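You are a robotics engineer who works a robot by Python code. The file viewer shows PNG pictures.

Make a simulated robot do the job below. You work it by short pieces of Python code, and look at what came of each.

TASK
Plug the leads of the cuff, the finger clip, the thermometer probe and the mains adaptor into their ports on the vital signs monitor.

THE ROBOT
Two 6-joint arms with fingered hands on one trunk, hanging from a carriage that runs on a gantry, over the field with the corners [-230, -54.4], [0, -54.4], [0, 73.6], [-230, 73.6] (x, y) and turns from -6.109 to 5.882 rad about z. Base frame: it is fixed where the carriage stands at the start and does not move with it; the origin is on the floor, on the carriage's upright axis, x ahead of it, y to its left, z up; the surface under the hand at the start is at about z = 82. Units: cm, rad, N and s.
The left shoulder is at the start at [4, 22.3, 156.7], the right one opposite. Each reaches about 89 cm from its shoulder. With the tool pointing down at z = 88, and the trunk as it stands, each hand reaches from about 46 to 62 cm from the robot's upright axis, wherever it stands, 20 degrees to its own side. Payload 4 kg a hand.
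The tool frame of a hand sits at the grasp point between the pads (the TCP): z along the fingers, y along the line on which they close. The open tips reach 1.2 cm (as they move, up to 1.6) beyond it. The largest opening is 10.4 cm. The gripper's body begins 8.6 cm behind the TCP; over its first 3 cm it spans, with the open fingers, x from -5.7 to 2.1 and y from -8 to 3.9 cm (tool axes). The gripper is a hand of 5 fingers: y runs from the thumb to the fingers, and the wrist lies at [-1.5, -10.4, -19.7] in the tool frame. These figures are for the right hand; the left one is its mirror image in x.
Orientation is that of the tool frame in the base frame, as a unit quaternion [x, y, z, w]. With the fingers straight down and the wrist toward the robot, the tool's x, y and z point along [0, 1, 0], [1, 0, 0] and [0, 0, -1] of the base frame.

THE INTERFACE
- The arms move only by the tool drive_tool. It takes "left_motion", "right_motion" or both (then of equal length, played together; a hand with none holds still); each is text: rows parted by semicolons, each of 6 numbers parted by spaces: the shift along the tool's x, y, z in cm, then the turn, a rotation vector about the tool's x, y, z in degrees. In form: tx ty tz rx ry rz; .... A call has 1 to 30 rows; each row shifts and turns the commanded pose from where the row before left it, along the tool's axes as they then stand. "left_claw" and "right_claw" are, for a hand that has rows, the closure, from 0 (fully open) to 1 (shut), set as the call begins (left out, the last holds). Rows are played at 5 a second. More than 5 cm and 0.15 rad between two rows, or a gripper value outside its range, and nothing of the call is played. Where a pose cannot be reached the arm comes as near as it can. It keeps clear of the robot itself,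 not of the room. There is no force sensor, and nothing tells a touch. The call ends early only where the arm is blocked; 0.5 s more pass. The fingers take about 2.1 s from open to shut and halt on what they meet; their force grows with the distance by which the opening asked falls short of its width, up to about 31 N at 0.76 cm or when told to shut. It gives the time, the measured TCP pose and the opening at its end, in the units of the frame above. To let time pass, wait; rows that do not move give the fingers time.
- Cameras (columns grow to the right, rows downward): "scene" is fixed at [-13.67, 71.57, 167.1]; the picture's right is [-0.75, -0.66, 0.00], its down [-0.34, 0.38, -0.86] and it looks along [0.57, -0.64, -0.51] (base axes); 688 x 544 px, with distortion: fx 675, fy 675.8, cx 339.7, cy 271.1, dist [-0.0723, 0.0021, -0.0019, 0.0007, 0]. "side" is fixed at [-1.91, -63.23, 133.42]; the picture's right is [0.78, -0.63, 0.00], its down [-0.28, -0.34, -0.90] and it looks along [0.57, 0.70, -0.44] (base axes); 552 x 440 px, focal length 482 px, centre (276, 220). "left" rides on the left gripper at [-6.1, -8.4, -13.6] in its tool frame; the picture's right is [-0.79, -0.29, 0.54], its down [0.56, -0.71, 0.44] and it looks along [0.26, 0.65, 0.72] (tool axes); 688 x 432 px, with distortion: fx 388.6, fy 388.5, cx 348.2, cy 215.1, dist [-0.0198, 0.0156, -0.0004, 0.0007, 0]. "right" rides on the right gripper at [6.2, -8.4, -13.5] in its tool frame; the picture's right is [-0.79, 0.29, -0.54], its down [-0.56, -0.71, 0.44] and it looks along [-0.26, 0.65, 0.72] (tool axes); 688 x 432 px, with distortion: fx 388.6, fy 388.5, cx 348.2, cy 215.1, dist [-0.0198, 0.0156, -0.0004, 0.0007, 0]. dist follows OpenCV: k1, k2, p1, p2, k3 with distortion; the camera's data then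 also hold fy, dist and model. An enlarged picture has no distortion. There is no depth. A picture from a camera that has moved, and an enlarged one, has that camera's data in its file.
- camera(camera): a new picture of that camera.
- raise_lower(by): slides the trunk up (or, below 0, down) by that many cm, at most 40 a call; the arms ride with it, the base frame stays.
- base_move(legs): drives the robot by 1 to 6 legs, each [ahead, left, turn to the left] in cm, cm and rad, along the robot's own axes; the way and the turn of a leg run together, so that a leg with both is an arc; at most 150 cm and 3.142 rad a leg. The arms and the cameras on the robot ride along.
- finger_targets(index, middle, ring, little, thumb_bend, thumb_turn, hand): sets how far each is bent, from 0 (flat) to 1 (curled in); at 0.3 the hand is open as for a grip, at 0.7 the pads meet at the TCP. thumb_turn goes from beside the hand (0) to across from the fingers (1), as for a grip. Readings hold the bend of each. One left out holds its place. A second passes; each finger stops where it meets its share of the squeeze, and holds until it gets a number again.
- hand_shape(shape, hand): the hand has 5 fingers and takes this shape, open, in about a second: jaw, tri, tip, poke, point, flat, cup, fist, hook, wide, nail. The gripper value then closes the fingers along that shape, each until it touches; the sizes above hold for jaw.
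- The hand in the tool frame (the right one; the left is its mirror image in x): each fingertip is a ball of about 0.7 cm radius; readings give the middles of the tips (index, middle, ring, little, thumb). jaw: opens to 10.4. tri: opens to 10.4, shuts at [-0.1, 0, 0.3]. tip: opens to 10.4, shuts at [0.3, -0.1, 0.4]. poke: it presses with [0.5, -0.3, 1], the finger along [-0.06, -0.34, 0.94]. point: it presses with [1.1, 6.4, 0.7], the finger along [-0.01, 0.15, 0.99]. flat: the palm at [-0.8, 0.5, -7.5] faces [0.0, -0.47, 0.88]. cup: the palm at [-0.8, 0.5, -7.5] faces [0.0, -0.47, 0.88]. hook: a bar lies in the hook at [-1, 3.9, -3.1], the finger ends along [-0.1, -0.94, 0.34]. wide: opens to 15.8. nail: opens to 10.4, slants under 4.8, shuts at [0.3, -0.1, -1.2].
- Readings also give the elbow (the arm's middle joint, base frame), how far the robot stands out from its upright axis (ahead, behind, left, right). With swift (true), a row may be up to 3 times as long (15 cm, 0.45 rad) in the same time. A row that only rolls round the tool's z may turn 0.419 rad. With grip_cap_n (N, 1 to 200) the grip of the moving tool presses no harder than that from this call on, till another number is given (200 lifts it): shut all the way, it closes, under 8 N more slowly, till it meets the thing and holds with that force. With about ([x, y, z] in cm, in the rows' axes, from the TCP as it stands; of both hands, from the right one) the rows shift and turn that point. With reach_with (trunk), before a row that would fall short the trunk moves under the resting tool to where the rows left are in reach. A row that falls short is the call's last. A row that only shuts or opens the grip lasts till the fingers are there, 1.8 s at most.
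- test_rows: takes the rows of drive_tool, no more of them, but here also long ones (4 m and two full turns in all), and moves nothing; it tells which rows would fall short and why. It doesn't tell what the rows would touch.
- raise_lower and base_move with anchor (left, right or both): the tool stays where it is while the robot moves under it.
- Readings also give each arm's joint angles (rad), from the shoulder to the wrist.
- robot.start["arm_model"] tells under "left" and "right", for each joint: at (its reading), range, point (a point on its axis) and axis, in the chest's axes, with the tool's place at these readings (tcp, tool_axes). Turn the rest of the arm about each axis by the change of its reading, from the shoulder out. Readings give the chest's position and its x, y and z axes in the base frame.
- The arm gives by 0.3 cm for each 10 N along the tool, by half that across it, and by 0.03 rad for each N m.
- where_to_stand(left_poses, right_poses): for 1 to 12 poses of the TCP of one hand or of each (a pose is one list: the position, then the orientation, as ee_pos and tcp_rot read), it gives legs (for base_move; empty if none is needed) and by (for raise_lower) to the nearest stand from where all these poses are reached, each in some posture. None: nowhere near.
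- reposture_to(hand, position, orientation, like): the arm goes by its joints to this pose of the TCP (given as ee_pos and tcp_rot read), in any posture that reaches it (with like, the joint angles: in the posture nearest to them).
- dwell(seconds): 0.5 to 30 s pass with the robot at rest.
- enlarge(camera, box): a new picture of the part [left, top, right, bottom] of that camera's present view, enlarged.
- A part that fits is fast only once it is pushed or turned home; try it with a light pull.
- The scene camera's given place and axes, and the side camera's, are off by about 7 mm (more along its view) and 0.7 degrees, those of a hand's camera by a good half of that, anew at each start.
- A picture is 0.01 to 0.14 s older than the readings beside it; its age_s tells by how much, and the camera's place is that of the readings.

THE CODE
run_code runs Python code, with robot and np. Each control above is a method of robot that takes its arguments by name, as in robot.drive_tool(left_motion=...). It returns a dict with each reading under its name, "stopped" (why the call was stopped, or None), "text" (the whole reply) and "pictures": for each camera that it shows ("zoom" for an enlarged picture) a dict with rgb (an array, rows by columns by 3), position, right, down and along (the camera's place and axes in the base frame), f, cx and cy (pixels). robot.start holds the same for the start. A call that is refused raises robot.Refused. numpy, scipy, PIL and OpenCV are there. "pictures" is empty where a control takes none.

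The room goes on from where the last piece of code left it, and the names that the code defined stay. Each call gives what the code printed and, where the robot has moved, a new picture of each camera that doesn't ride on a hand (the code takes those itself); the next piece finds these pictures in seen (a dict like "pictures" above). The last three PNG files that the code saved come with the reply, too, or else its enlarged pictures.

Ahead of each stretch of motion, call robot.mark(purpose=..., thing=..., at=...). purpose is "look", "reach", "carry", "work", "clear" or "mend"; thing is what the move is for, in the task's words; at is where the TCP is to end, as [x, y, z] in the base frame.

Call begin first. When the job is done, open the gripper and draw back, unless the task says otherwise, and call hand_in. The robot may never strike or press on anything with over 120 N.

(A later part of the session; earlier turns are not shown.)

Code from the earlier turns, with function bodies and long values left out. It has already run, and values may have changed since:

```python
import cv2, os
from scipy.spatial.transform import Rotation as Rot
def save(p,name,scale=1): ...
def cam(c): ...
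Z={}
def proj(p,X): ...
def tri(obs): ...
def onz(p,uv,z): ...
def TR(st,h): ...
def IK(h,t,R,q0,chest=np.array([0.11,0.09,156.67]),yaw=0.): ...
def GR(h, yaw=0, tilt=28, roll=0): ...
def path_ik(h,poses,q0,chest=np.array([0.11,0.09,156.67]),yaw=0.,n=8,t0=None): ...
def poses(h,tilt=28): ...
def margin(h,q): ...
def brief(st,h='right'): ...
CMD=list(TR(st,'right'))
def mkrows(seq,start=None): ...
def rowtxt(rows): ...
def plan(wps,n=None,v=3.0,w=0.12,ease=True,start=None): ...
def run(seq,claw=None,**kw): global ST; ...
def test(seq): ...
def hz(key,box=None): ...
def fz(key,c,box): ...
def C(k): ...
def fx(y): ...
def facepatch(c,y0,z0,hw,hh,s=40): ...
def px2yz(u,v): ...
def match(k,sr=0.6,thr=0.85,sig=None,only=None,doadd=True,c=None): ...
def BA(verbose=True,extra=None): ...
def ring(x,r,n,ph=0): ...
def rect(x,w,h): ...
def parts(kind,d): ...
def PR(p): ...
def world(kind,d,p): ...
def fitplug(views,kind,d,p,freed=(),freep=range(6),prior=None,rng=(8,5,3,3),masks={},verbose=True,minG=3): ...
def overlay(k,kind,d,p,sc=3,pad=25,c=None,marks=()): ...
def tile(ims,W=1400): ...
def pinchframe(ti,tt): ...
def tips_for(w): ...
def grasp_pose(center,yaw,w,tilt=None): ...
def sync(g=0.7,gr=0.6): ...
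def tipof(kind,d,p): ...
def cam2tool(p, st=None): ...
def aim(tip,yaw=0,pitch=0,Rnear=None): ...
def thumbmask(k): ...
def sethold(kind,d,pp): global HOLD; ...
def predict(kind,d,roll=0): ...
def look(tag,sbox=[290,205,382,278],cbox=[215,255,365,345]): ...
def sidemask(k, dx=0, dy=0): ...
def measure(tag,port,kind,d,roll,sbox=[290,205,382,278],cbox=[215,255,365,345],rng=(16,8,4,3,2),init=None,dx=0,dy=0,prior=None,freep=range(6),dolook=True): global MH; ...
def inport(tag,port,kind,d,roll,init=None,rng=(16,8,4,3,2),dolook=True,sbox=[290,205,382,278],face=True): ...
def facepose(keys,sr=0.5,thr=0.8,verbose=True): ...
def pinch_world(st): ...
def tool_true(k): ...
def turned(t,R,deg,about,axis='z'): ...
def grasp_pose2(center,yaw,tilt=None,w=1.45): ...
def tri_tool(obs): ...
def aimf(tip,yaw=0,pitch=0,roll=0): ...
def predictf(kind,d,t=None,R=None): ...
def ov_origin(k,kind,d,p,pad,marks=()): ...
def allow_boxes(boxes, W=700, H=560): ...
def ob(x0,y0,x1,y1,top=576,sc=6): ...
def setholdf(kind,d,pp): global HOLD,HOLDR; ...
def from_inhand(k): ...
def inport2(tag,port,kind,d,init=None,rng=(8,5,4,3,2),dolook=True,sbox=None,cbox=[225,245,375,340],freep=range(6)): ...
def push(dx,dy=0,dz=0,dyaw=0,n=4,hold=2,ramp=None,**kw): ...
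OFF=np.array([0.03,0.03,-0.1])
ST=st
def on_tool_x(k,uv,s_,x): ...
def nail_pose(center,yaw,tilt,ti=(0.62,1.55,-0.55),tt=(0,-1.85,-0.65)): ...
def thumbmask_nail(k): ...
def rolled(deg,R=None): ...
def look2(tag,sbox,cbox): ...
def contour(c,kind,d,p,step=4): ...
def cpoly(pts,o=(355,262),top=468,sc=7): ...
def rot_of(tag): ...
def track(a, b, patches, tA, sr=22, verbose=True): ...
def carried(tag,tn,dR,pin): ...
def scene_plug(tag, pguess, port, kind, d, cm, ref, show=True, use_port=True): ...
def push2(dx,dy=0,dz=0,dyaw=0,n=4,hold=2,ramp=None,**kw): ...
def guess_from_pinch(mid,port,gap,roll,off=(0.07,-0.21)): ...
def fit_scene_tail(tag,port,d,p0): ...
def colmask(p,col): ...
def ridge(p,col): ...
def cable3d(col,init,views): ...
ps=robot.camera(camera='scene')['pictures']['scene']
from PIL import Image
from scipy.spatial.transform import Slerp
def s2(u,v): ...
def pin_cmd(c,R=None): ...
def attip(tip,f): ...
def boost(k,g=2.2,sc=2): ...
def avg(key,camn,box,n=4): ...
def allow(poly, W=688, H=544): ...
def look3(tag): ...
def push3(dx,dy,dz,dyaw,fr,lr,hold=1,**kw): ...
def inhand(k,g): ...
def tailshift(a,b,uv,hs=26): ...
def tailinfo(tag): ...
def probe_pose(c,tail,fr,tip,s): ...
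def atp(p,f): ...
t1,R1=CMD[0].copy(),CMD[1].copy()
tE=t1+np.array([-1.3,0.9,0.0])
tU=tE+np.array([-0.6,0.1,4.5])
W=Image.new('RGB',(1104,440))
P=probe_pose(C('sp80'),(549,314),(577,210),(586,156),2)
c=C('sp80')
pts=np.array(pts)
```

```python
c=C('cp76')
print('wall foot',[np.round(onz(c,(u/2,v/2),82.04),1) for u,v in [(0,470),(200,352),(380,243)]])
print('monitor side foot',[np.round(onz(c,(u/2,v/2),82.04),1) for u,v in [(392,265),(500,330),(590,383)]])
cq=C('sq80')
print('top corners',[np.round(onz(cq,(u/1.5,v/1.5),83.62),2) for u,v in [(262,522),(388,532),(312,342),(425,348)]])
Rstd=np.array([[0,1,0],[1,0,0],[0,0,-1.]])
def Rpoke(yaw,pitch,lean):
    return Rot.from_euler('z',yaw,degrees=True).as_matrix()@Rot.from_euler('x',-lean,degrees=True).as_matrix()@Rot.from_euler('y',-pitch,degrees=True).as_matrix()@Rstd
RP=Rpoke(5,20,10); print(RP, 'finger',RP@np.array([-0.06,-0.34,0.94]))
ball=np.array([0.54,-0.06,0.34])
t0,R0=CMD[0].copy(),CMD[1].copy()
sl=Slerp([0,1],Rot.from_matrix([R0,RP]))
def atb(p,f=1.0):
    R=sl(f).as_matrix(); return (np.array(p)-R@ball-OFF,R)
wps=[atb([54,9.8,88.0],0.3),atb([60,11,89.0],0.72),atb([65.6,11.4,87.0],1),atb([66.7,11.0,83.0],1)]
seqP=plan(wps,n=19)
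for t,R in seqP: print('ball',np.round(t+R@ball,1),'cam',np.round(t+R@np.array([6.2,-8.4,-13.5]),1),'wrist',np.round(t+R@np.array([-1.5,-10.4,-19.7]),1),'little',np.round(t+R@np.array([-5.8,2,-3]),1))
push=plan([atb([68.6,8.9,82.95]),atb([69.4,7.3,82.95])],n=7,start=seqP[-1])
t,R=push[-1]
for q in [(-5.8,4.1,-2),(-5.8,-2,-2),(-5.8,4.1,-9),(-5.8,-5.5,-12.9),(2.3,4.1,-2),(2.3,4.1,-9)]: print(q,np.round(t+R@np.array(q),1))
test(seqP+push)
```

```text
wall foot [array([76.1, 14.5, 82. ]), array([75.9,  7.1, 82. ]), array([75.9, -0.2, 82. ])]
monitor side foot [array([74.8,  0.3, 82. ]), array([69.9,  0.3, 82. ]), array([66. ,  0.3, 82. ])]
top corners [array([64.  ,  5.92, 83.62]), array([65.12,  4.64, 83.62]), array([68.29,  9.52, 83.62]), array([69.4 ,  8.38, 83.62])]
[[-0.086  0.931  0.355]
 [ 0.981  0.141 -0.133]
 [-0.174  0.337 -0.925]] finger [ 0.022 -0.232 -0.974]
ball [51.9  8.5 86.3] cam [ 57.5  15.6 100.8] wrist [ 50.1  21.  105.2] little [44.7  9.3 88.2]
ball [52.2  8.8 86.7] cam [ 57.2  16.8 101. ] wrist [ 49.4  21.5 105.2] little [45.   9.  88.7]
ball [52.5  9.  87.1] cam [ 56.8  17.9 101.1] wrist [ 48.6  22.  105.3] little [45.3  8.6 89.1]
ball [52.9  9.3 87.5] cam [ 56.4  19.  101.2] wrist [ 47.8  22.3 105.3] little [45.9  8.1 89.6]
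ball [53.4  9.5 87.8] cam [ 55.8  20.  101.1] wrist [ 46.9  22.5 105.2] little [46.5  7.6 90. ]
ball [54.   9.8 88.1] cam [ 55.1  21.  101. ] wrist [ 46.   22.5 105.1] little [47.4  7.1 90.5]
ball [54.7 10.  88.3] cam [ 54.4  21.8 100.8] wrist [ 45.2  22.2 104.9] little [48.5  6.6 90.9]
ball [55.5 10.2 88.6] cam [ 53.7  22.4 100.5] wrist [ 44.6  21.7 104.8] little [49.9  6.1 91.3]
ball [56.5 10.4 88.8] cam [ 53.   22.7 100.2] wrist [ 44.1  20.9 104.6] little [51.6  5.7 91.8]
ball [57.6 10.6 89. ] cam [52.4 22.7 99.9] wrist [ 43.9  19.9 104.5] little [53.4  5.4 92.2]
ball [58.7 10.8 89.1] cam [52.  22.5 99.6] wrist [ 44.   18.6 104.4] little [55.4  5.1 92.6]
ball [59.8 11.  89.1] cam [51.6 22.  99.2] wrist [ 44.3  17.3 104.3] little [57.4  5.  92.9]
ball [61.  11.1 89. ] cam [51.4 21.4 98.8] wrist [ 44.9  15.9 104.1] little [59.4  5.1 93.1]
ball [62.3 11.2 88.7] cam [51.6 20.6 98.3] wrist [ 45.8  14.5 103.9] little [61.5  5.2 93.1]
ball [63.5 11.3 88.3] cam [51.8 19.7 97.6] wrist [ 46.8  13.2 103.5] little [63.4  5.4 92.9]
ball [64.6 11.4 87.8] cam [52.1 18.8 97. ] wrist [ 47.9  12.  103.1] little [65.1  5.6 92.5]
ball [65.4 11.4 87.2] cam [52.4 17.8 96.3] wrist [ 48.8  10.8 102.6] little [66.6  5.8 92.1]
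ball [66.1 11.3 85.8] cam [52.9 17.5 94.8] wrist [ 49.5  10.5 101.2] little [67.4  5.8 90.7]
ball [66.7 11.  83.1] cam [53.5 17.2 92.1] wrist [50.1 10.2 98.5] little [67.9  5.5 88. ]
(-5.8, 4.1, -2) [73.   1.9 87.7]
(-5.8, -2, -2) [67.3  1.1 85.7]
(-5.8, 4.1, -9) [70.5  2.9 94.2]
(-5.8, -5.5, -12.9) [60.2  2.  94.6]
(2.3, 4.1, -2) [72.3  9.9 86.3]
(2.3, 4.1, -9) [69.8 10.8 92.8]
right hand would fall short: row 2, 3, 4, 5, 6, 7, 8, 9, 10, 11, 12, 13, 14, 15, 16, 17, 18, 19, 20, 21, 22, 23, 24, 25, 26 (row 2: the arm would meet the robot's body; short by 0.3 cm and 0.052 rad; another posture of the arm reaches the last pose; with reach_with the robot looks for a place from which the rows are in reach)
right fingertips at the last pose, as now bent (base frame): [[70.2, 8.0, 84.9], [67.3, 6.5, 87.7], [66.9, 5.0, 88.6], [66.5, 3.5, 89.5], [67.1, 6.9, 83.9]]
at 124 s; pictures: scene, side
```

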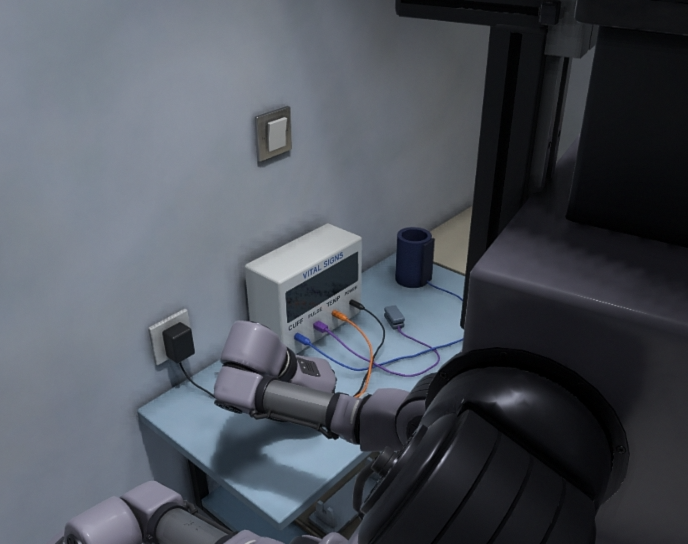

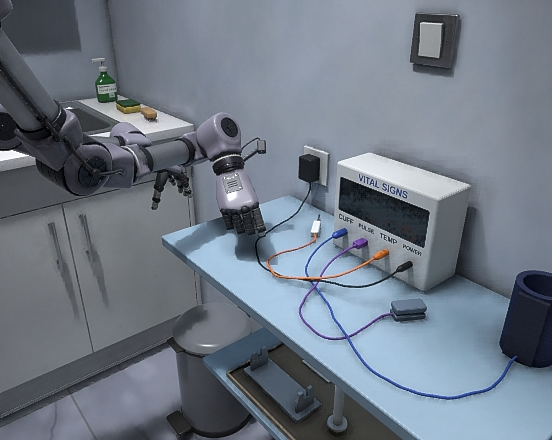

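```python
RP=Rpoke(10,20,14); print('finger',RP@np.array([-0.06,-0.34,0.94]))
sl=Slerp([0,1],Rot.from_matrix([R0,RP]))
wps=[atb([54.2,6.2,88.0],0.3),atb([60,7.6,89.0],0.7),atb([65.4,10.6,87.2],1),atb([66.7,11.0,83.0],1)]
seqP=plan(wps,n=20)
for t,R in seqP: print('ball',np.round(t+R@ball,1),'cam',np.round(t+R@np.array([6.2,-8.4,-13.5]),1),'wrist',np.round(t+R@np.array([-1.5,-10.4,-19.7]),1),'little',np.round(t+R@np.array([-5.8,3,-3]),1),'knuckle',np.round(t+R@np.array([1,4.1,-3]),1))
push=plan([atb([68.6,8.9,82.95]),atb([69.3,7.5,82.95])],n=7,start=seqP[-1])
t,R=push[-1]
for q in [(-5.8,4.1,-2),(-5.8,-2,-2),(-5.8,4.1,-9),(-5.8,-5.5,-12.9),(2.3,4.1,-2),(2.3,4.1,-9)]: print(q,np.round(t+R@np.array(q),1))
test(seqP+push)
```

```text
finger [ 0.054 -0.295 -0.955]
ball [51.9  7.8 86.3] cam [ 57.6  14.9 100.8] wrist [ 50.2  20.3 105.1] little [44.4  7.7 88.3] knuckle [50.1  4.2 89.8]
ball [52.2  7.4 86.7] cam [ 57.3  15.4 100.9] wrist [ 49.5  20.2 105.1] little [44.7  6.6 88.7] knuckle [50.7  3.7 90.3]
ball [52.5  6.9 87. ] cam [ 57.   15.8 101. ] wrist [ 48.8  20.  105.1] little [45.2  5.5 89.2] knuckle [51.5  3.2 90.8]
ball [53.   6.6 87.4] cam [ 56.5  16.3 101. ] wrist [ 48.   19.8 105.1] little [45.8  4.5 89.7] knuckle [52.3  2.9 91.2]
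ball [53.4  6.3 87.7] cam [ 56.   16.9 100.9] wrist [ 47.2  19.5 105. ] little [46.6  3.5 90.2] knuckle [53.2  2.7 91.7]
ball [54.   6.2 88. ] cam [ 55.4  17.5 100.8] wrist [ 46.3  19.2 104.9] little [47.5  2.7 90.6] knuckle [54.3  2.7 92.1]
ball [54.6  6.2 88.3] cam [ 54.7  18.2 100.5] wrist [ 45.5  18.8 104.7] little [48.7  2.1 91.1] knuckle [55.4  3.  92.5]
ball [55.4  6.4 88.5] cam [ 54.   18.7 100.3] wrist [ 44.8  18.3 104.6] little [50.2  1.6 91.6] knuckle [56.6  3.5 92.9]
ball [56.4  6.6 88.7] cam [ 53.3  19.1 100. ] wrist [ 44.3  17.6 104.4] little [51.9  1.2 92.1] knuckle [58.   4.1 93.2]
ball [57.4  6.8 88.9] cam [52.6 19.3 99.6] wrist [ 44.   16.8 104.3] little [53.7  1.  92.6] knuckle [59.4  4.9 93.5]
ball [58.5  7.1 89. ] cam [52.  19.3 99.3] wrist [ 44.   15.7 104.2] little [55.7  1.  93.1] knuckle [60.8  5.7 93.6]
ball [59.5  7.4 89.1] cam [51.5 19.  98.9] wrist [ 44.1  14.6 104.1] little [57.7  1.2 93.4] knuckle [62.1  6.5 93.7]
ball [60.6  7.8 89.1] cam [51.2 18.6 98.5] wrist [ 44.4  13.4 103.9] little [59.6  1.6 93.7] knuckle [63.3  7.4 93.7]
ball [61.6  8.4 88.9] cam [51.  18.3 98. ] wrist [ 45.1  12.5 103.8] little [61.6  2.3 93.8] knuckle [64.4  8.6 93.5]
ball [62.7  9.  88.6] cam [51.  17.9 97.5] wrist [ 45.9  11.7 103.6] little [63.4  3.2 93.7] knuckle [65.4  9.7 93.2]
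ball [63.6  9.7 88.3] cam [51.1 17.5 97. ] wrist [ 46.8  11.  103.3] little [65.1  4.1 93.6] knuckle [66.4 10.8 92.8]
ball [64.5 10.2 87.9] cam [51.3 17.  96.4] wrist [ 47.7  10.3 103. ] little [66.5  5.  93.3] knuckle [67.1 11.8 92.3]
ball [65.3 10.5 87.4] cam [51.6 16.3 95.8] wrist [ 48.6   9.5 102.7] little [67.8  5.7 92.9] knuckle [67.8 12.5 91.7]
ball [66.  10.8 85.8] cam [52.2 16.4 94.3] wrist [ 49.4   9.6 101.1] little [68.6  6.  91.4] knuckle [68.5 12.8 90.1]
ball [66.7 11.  83.1] cam [52.9 16.6 91.6] wrist [50.1  9.8 98.4] little [69.3  6.2 88.7] knuckle [69.1 13.  87.4]
(-5.8, 4.1, -2) [73.2  2.8 88.1]
(-5.8, -2, -2) [67.7  1.3 86.1]
(-5.8, 4.1, -9) [70.6  4.  94.5]
(-5.8, -5.5, -12.9) [60.4  2.3 94.9]
(2.3, 4.1, -2) [71.9 10.6 86.1]
(2.3, 4.1, -9) [69.2 11.7 92.5]
every row is in reach
right fingertips at the last pose, as now bent (base frame): [[70.1, 8.4, 84.8], [67.2, 6.9, 87.8], [66.9, 5.4, 88.8], [66.6, 3.9, 89.7], [67.0, 7.0, 84.0]]
at 124 s; pictures: scene, side
```

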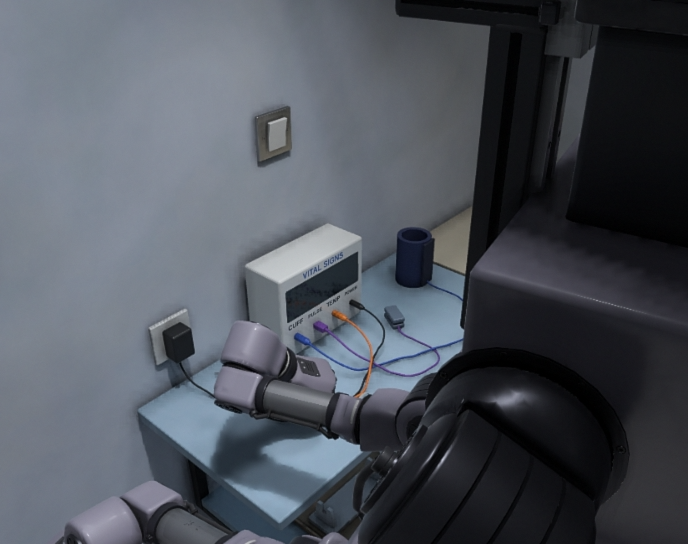

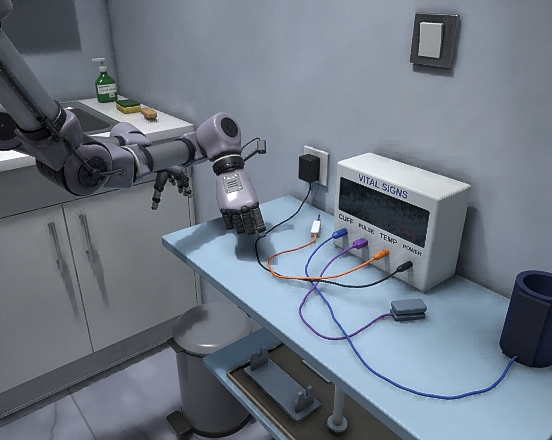

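```python
robot.mark(purpose='mend',thing="the thermometer probe, turned by its lead",at=[round(float(x),1) for x in seqP[-1][0]])
r=robot.hand_shape(shape='poke',hand='right')
ST.update({k:v for k,v in r.items() if k!='pictures'})
print(r['stopped'],r['right_fingertips'],r['right_bend'],r['right_ee_pos'],r['right_grip_width'])
fz('s81','side',[195,160,295,240]); save(Z['s81'],'a_side.png',1.5)
```

```text
None [[0.55, 0.1, 0.5], [-0.94, -0.34, -4.47], [-2.62, -0.71, -4.91], [-4.18, -0.96, -5.79], [1.43, 0.0, -3.61]] [0.71, 0.92, 0.91, 0.93, 1.0, 0.9] [50.91, 8.68, 86.07] 0.0
at 125 s; pictures: scene, side, a_side.png
```

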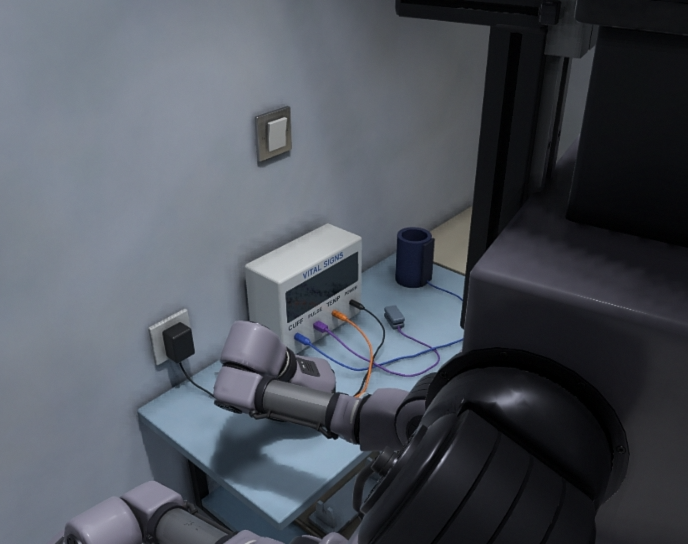

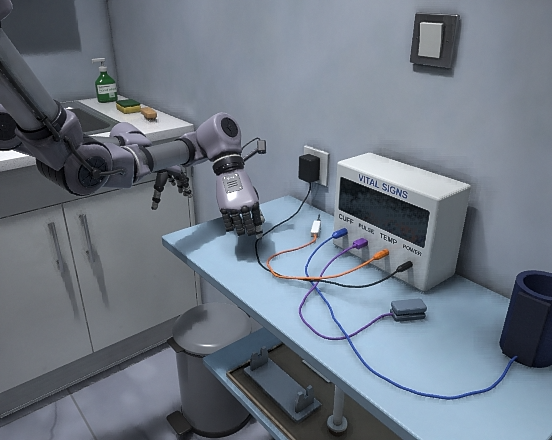

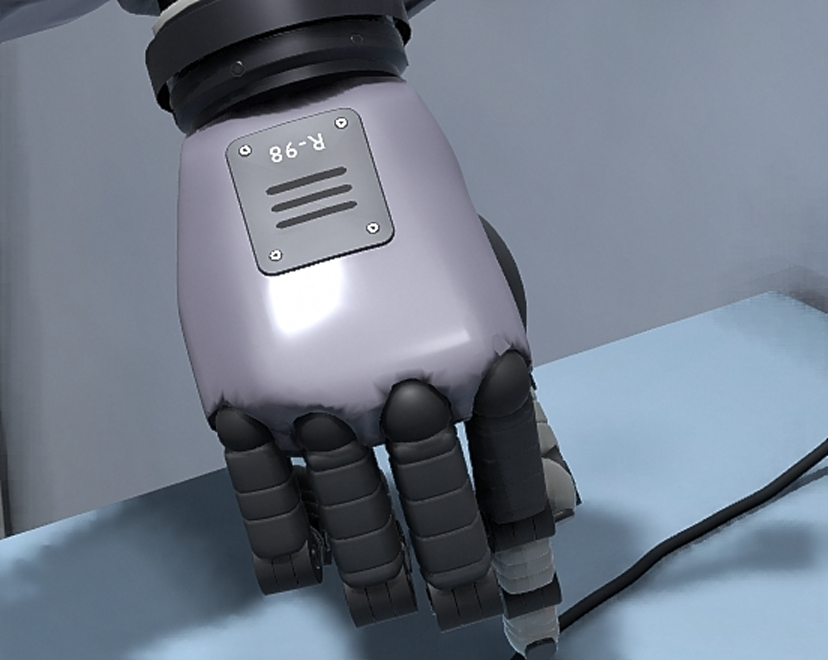

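```python
ball=np.array([0.55,0.0,0.43])
wps=[atb([54.2,6.2,88.0],0.3),atb([60,7.6,89.0],0.7),atb([65.4,10.6,87.2],1)]
seqP=plan(wps,n=17)+[atb(p) for p in ([66.0,10.85,86.0],[66.4,10.95,84.7],[66.65,10.9,83.7],[66.8,10.8,83.15])]
test(seqP)
robot.mark(purpose='mend',thing="the thermometer probe, turned by its lead",at=[round(float(x),1) for x in seqP[-1][0]])
run(seqP)
hz('h82'); save(Z['h82'],'a_hand.png',2)
fz('s82','side',[270,165,370,245]); save(Z['s82'],'a_side.png',1.5)
fz('c82','scene',[190,300,300,387]); save(Z['c82'],'a_scene.png',1.3)
t,R=TR(ST) if TR.__code__.co_argcount==1 else TR(ST,'right'); print('ball',t+R@np.array(ST['right_fingertips'][0]))
```

```text
right hand would fall short: row 5, 6, 7, 8, 9, 10, 11, 12, 13, 14, 15, 16, 17, 18, 19, 20, 21 (row 5: the arm would meet the robot's body; short by 0.4 cm and 0.087 rad; another posture of the arm reaches the last pose; with reach_with the robot looks for a place from which the rows are in reach)
right fingertips at the last pose, as now bent (base frame): [[66.7, 11.0, 83.2], [64.7, 10.1, 87.9], [64.6, 8.6, 88.5], [64.2, 7.1, 89.6], [64.9, 12.2, 86.6]]
Traceback (most recent call last):
  File "code135", line 7, in <module>
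    run(seqP)
    ~~~^^^^^^
  File "code16", line 25, in run
    s=robot.drive_tool(**a);ST=s
Refused: row 7 steps farther than a row can; nothing moved
at 125 s; pictures: scene, side
```

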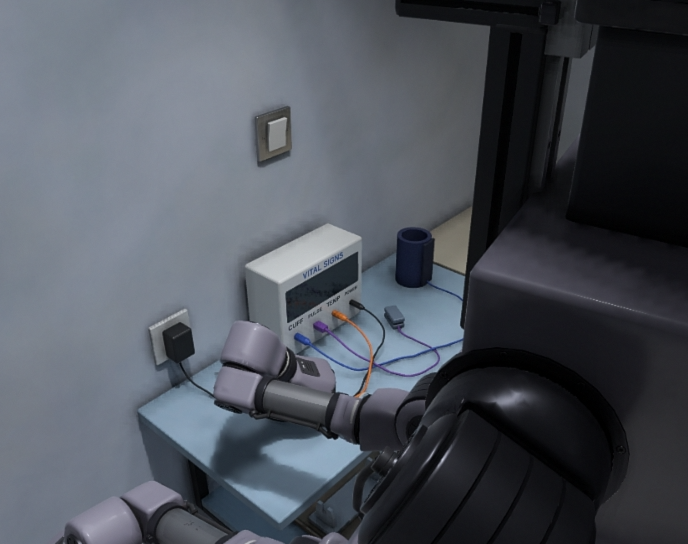

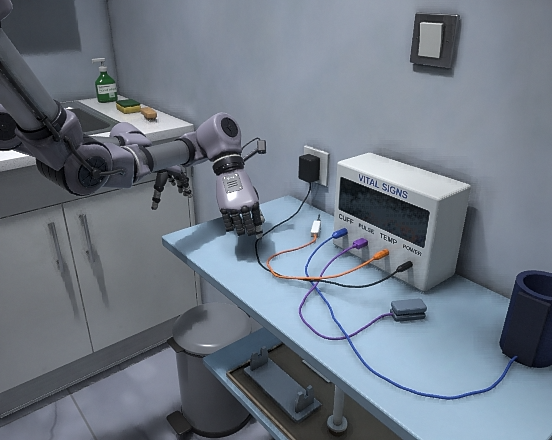

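```python
print(CMD[0], np.allclose(CMD[0],t0))
def ok(seq):
    r=robot.test_rows(right_motion=rowtxt(mkrows(seq))) if False else None
wps=[atb([54.4,4.8,88.3],0.3),atb([60,6.9,89.2],0.7),atb([65.4,10.6,87.2],1)]
seqP=plan(wps,n=19,ease=False)+[atb(p) for p in ([66.0,10.85,86.0],[66.4,10.95,84.7],[66.65,10.9,83.7],[66.8,10.8,83.15])]
prev=CMD
for t,R in seqP:
    print('ball',np.round(t+R@ball,1),'wrist',np.round(t+R@np.array([-1.5,-10.4,-19.7]),1),'little',np.round(t+R@np.array([-5.8,3,-3]),1),'step %.2f %.3f'%(np.linalg.norm(t-prev[0]),Rot.from_matrix(R@prev[1].T).magnitude())); prev=(t,R)
push=plan([atb([68.6,8.9,82.95]),atb([69.3,7.5,82.95])],n=7,start=seqP[-1])
test(seqP+push)
```

```text
[51.082  8.521 86.149] True
ball [52.   7.3 86.4] wrist [ 50.   19.9 105.2] little [44.5  7.  88.5] step 1.23 0.120
ball [52.5  6.4 87. ] wrist [ 49.2  19.4 105.3] little [45.   5.4 89.1] step 1.16 0.120
ball [52.9  5.6 87.5] wrist [ 48.4  18.9 105.4] little [45.7  3.9 89.8] step 1.04 0.120
ball [53.4  5.1 87.9] wrist [ 47.6  18.4 105.4] little [46.4  2.6 90.3] step 0.89 0.120
ball [54.   4.8 88.2] wrist [ 46.8  18.  105.3] little [47.3  1.6 90.8] step 0.73 0.120
ball [54.5  4.8 88.5] wrist [ 46.   17.7 105.2] little [48.3  1.  91.3] step 0.62 0.120
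ball [55.2  4.9 88.7] wrist [ 45.4  17.3 105. ] little [49.4  0.5 91.7] step 0.67 0.120
ball [55.8  5.1 88.8] wrist [ 44.8  16.9 104.9] little [50.7  0.2 92.1] step 0.73 0.120
ball [56.6  5.4 89. ] wrist [ 44.4  16.5 104.7] little [52.   0.1 92.5] step 0.79 0.120
ball [57.3  5.7 89.1] wrist [ 44.1  15.9 104.6] little [53.4  0.  92.8] step 0.84 0.120
ball [58.1  6.  89.2] wrist [ 44.   15.2 104.5] little [54.9  0.1 93.2] step 0.88 0.120
ball [58.9  6.4 89.3] wrist [ 43.9  14.5 104.4] little [56.4  0.3 93.5] step 0.91 0.120
ball [59.7  6.8 89.3] wrist [ 44.1  13.7 104.3] little [58.   0.6 93.8] step 0.93 0.120
ball [60.6  7.2 89.2] wrist [ 44.3  12.8 104.2] little [59.6  1.  93.9] step 0.97 0.120
ball [61.4  7.7 89.1] wrist [ 44.8  12.  104. ] little [61.2  1.6 94. ] step 1.08 0.120
ball [62.4  8.3 88.7] wrist [ 45.5  11.2 103.7] little [62.9  2.4 93.9] step 1.19 0.120
ball [63.3  9.  88.3] wrist [ 46.4  10.6 103.4] little [64.6  3.4 93.6] step 1.30 0.120
ball [64.3  9.8 87.8] wrist [ 47.4   9.9 103. ] little [66.2  4.6 93.3] step 1.39 0.120
ball [65.4 10.6 87.3] wrist [ 48.7   9.4 102.7] little [67.9  5.8 93. ] step 1.45 0.120
ball [66.  10.8 86.1] wrist [ 49.3   9.6 101.5] little [68.5  6.1 91.8] step 1.36 0.000
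ball [66.4 10.9 84.8] wrist [ 49.7   9.7 100.2] little [68.9  6.2 90.5] step 1.36 0.000
ball [66.6 10.9 83.8] wrist [49.9  9.7 99.2] little [69.1  6.1 89.5] step 1.03 0.000
ball [66.8 10.8 83.2] wrist [50.1  9.6 98.6] little [69.3  6.  88.9] step 0.58 0.000
every row is in reach
right fingertips at the last pose, as now bent (base frame): [[69.2, 7.7, 83.0], [67.2, 6.8, 87.7], [67.0, 5.3, 88.3], [66.7, 3.8, 89.4], [67.4, 9.0, 86.4]]
at 125 s; pictures: scene, side
```

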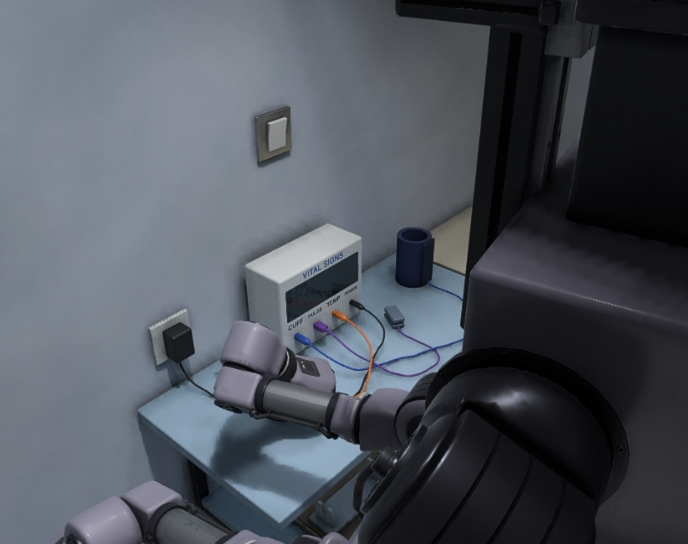

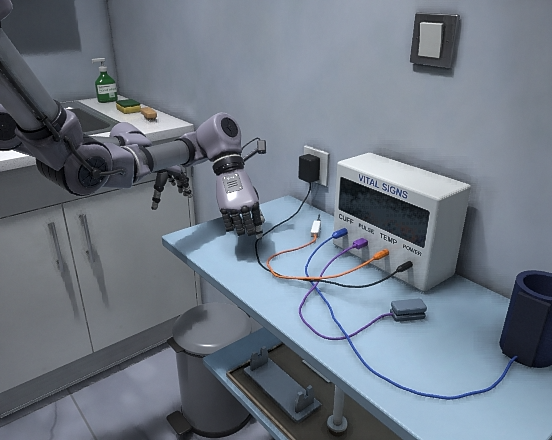

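```python
robot.mark(purpose='mend',thing="the thermometer probe, turned by its lead",at=[round(float(x),1) for x in seqP[-1][0]])
run(seqP)
hz('h82'); save(Z['h82'],'a_hand.png',2)
fz('s82','side',[270,165,370,245]); save(Z['s82'],'a_side.png',1.5)
fz('c82','scene',[190,300,300,387]); save(Z['c82'],'a_scene.png',1.3)
print('ball',pinch_world(ST)[0])
```

```text
t 130.3 stopped None pos [66.66, 10.4, 83.66] q [0.611, 0.763, 0.054, 0.202] w 0.0 tips [0.46, -0.12, 0.31] [0.61, -0.26, -4.07] bend [0.71, 0.93, 0.95, 0.96, 1.0, 1.0] j [0.33, -0.007, 0.0, 1.044, -0.414, -0.396, 0.185] chest [-2.74, 27.27, 136.71]
  read-cmd [-0.041  0.085 -0.115] [-0.056  0.133  0.123]
ball [66.588 10.759 83.226]
at 130 s; pictures: scene, side, a_hand.png, a_side.png, a_scene.png
```

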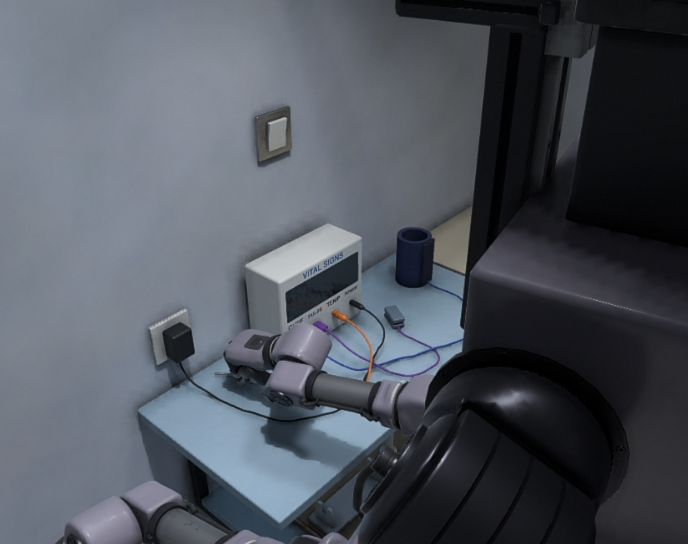

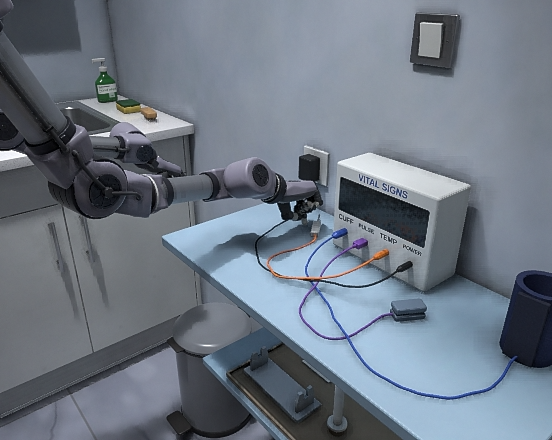

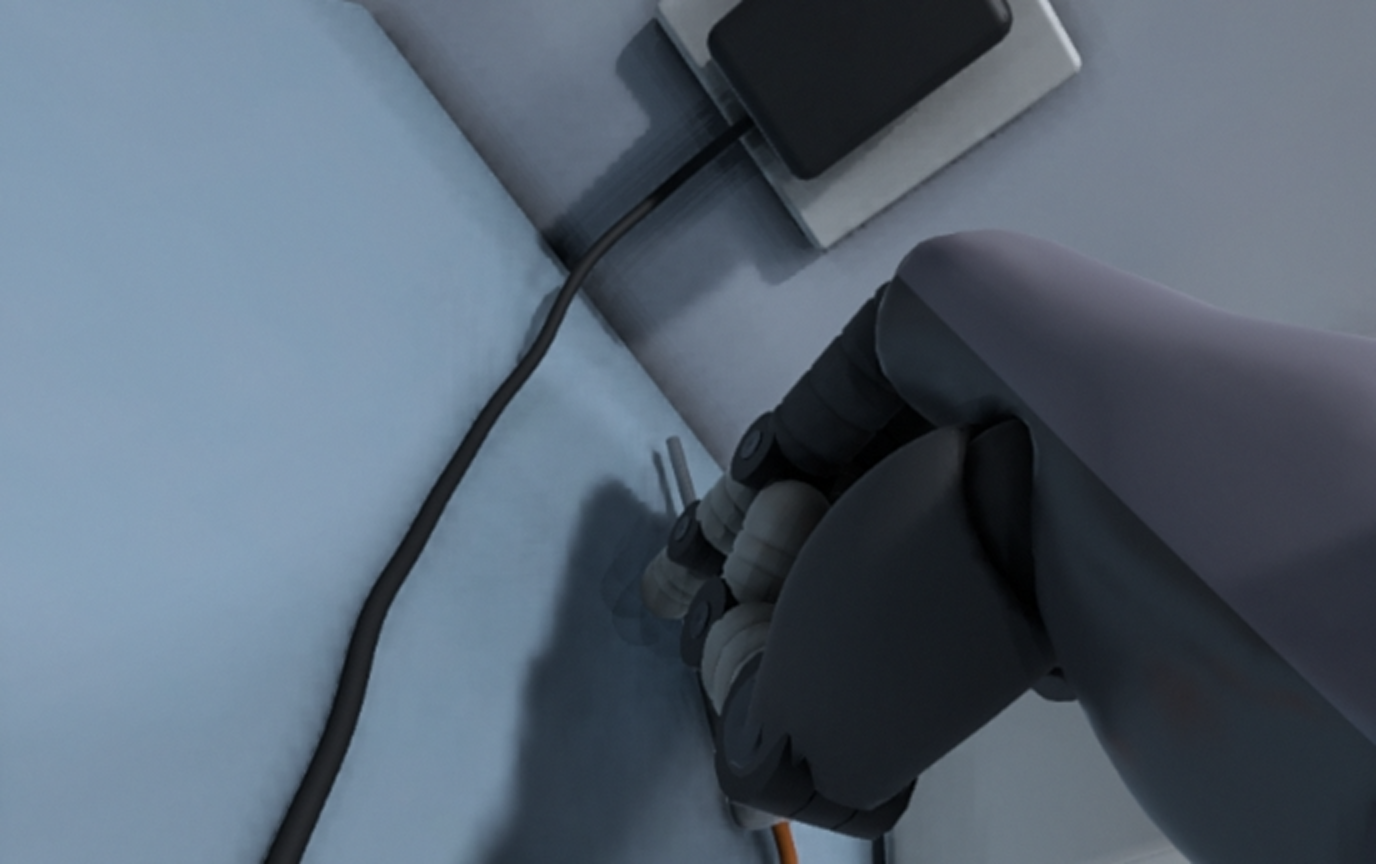

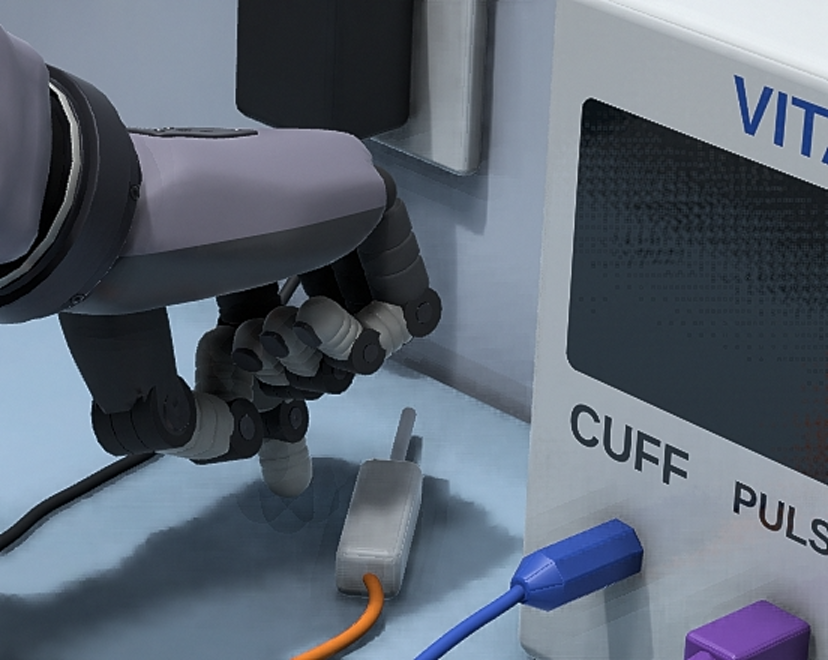

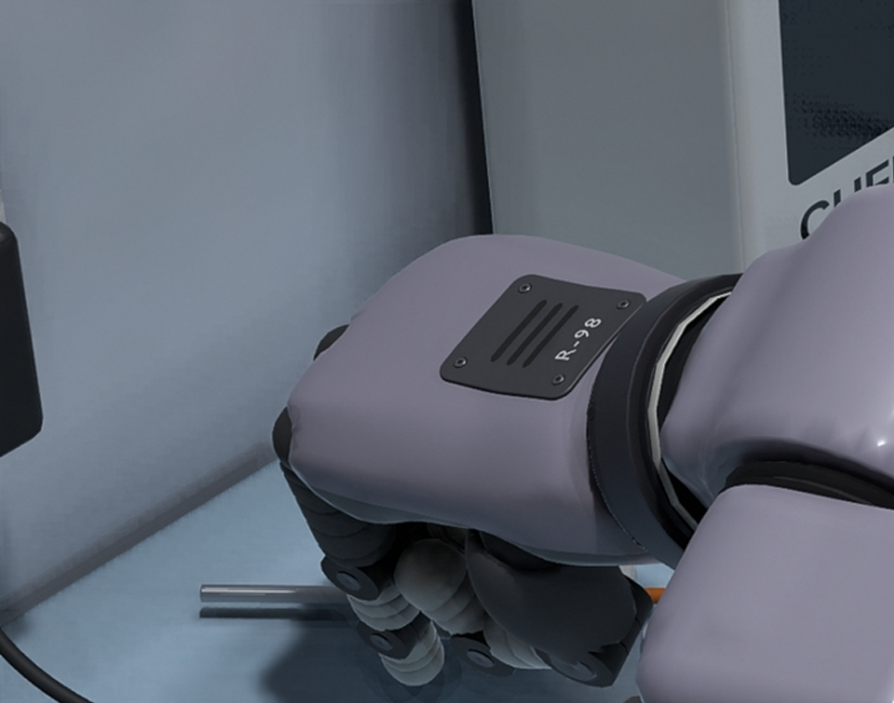

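```python
ball=np.array([0.5,-0.1,0.33])
push=plan([atb([68.5,8.9,83.0]),atb([69.2,7.5,83.0])],n=8)
robot.mark(purpose='mend',thing="the thermometer probe, turned by its lead",at=[round(float(x),1) for x in push[-1][0]])
run(push)
fz('s83','side',[280,180,370,252]); save(Z['s83'],'a_side.png',2)
fz('c83','scene',[190,300,300,387]); save(Z['c83'],'a_scene.png',1.3)
print('ball',pinch_world(ST)[0])
```

```text
t 132.3 stopped None pos [69.27, 7.17, 83.47] q [0.611, 0.763, 0.055, 0.203] w 0.0 tips [0.46, -0.12, 0.31] [0.61, -0.26, -4.07] bend [0.71, 0.93, 0.95, 0.96, 1.0, 1.0] j [0.412, 0.058, 0.0, 0.915, -0.312, -0.339, 0.134] chest [-2.75, 27.27, 136.71]
  read-cmd [ 0.049  0.099 -0.085] [-0.038 -0.025  0.139]
ball [69.199  7.529 83.036]
at 132 s; pictures: scene, side, a_side.png, a_scene.png
```

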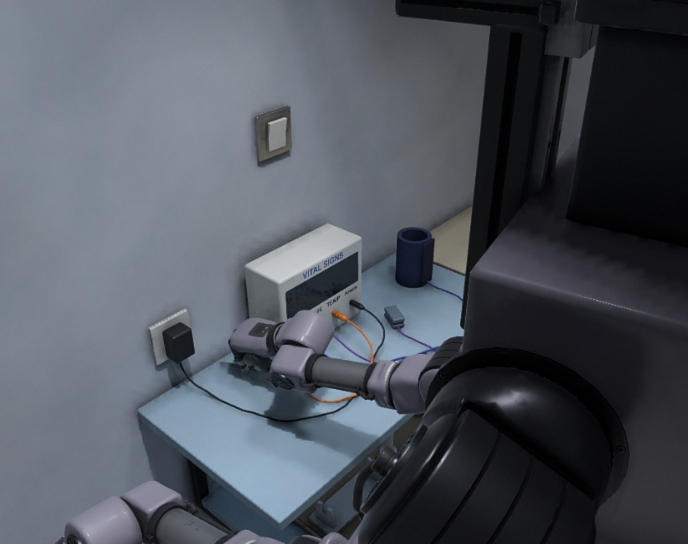

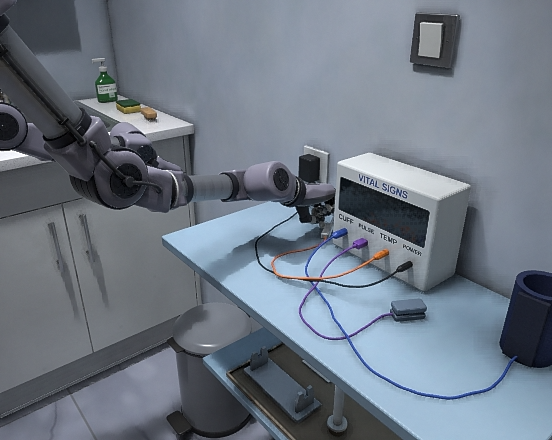

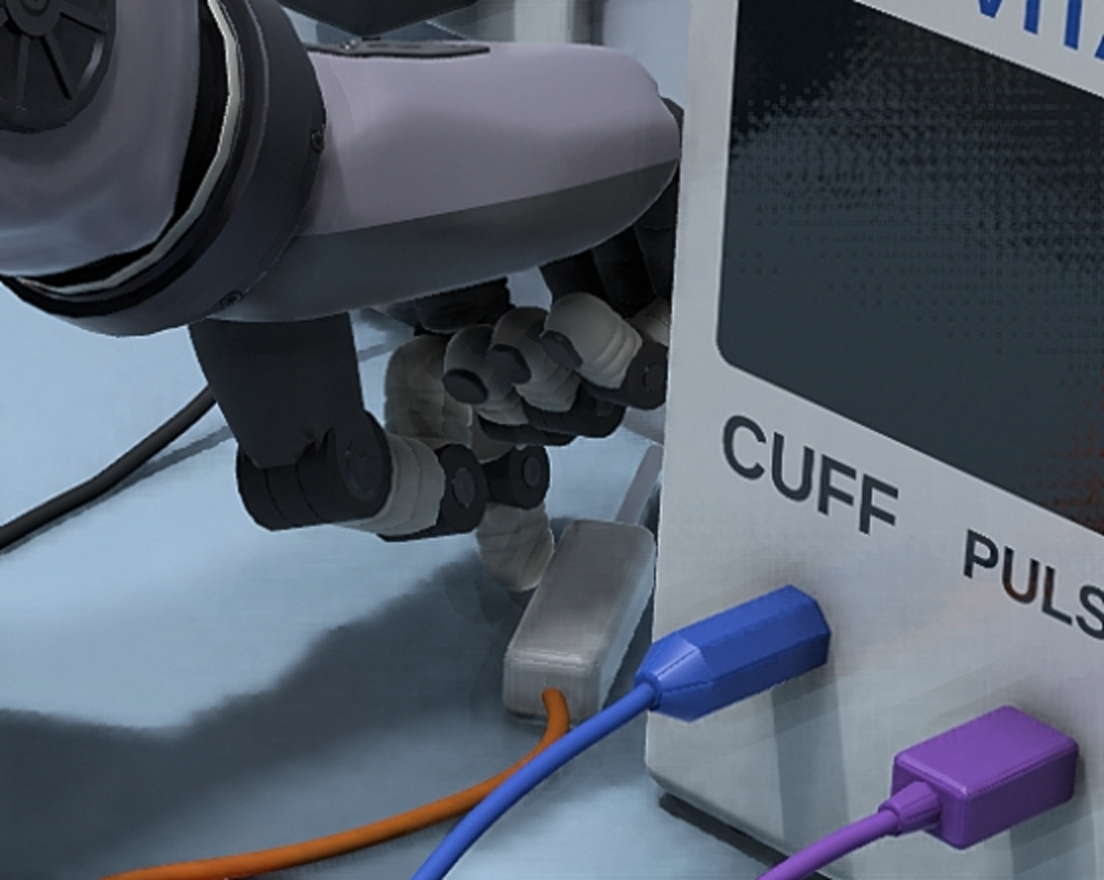

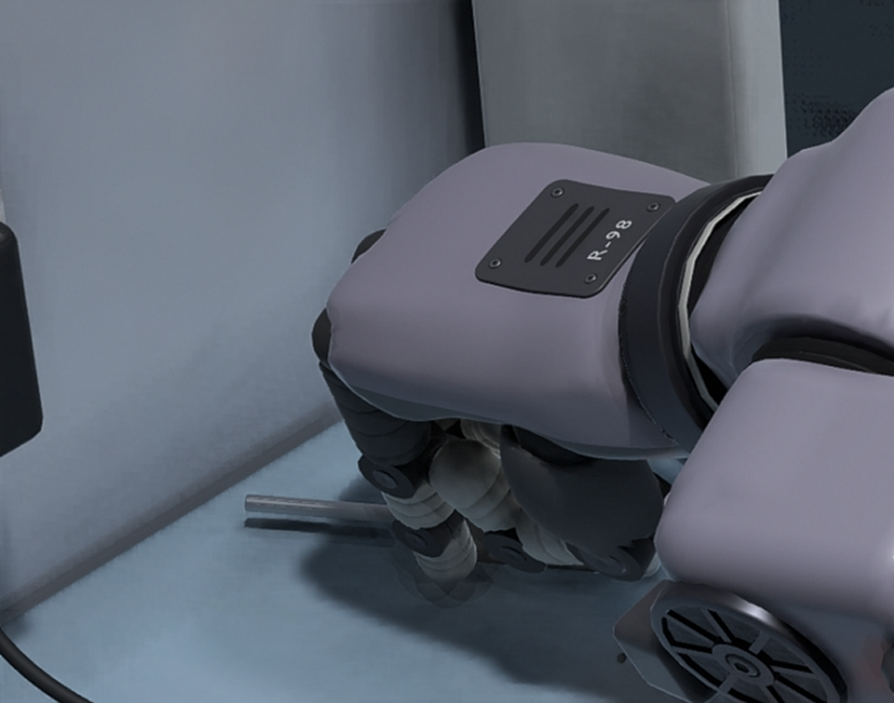

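```python
P=probe_pose(C('s83'),(552,695),(622,530),(654,451),2)
print('scene tip',onz(C('c83'),(246/1.3,503/1.3),82.85),onz(C('c83'),(385/1.3,514/1.3),82.85))
u=(P[2]-P[0])/np.linalg.norm(P[2]-P[0]); b=pinch_world(ST)[0]-P[0]
print('ball along',b@u,'left',b@np.array([-u[1],u[0],0]))
print('ball seen',tri([(C('s83'),(516/2,555/2)),(C('c83'),(447/1.3,555/1.3))]))
```

```text
tail [65.77  3.17 82.85] tip [74.47  9.23 82.85] heading 34.9 (start 4.4) centre shift [ 1.06 -2.13  0.  ]
scene tip [74.4    9.347 82.85 ] [71.499  7.37  82.85 ]
ball along 5.309656978909081 left 1.6150659927111508
ball seen (array([69.048,  7.505, 82.958]), [0.009, 0.009])
at 132 s; pictures: none, as the robot has not moved
```

```python
Z['P60']=dict(ps); Z['P60']['cam']='scene'; Z['P60']['st']=ST
fz('sw83','side',[245,195,385,307])
def tv(k,z=82.4,xr=(44,78),yr=(18,-10),s=20):
    c=C(k); xs=np.arange(xr[1],xr[0],-1/s); ys=np.arange(yr[0],yr[1],-1/s)
    X,Y=np.meshgrid(xs,ys,indexing='ij'); uv=proj(c,np.c_[X.ravel(),Y.ravel(),np.full(X.size,z)])
    im=cv2.remap(Z[k]['rgb'],uv[:,0].reshape(X.shape).astype(np.float32),uv[:,1].reshape(X.shape).astype(np.float32),cv2.INTER_CUBIC)
    im=np.ascontiguousarray(im)
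    for x in range(45,78,5):
        for y in range(-10,19,5): cv2.circle(im,(int((yr[0]-y)*s),int((xr[1]-x)*s)),2,(255,255,0),-1)
    cv2.putText(im,k,(5,20),0,0.7,(255,255,255),2); return im
ims=[tv(k) for k in ['C0','P60','cp76']]; ims2=[tv(k) for k in ['sp79','sp80','sw83']]
Image.fromarray(np.vstack([np.hstack(ims),np.hstack(ims2)])).save('a_top.png')
```

```text
at 132 s; pictures: a_top.png
```

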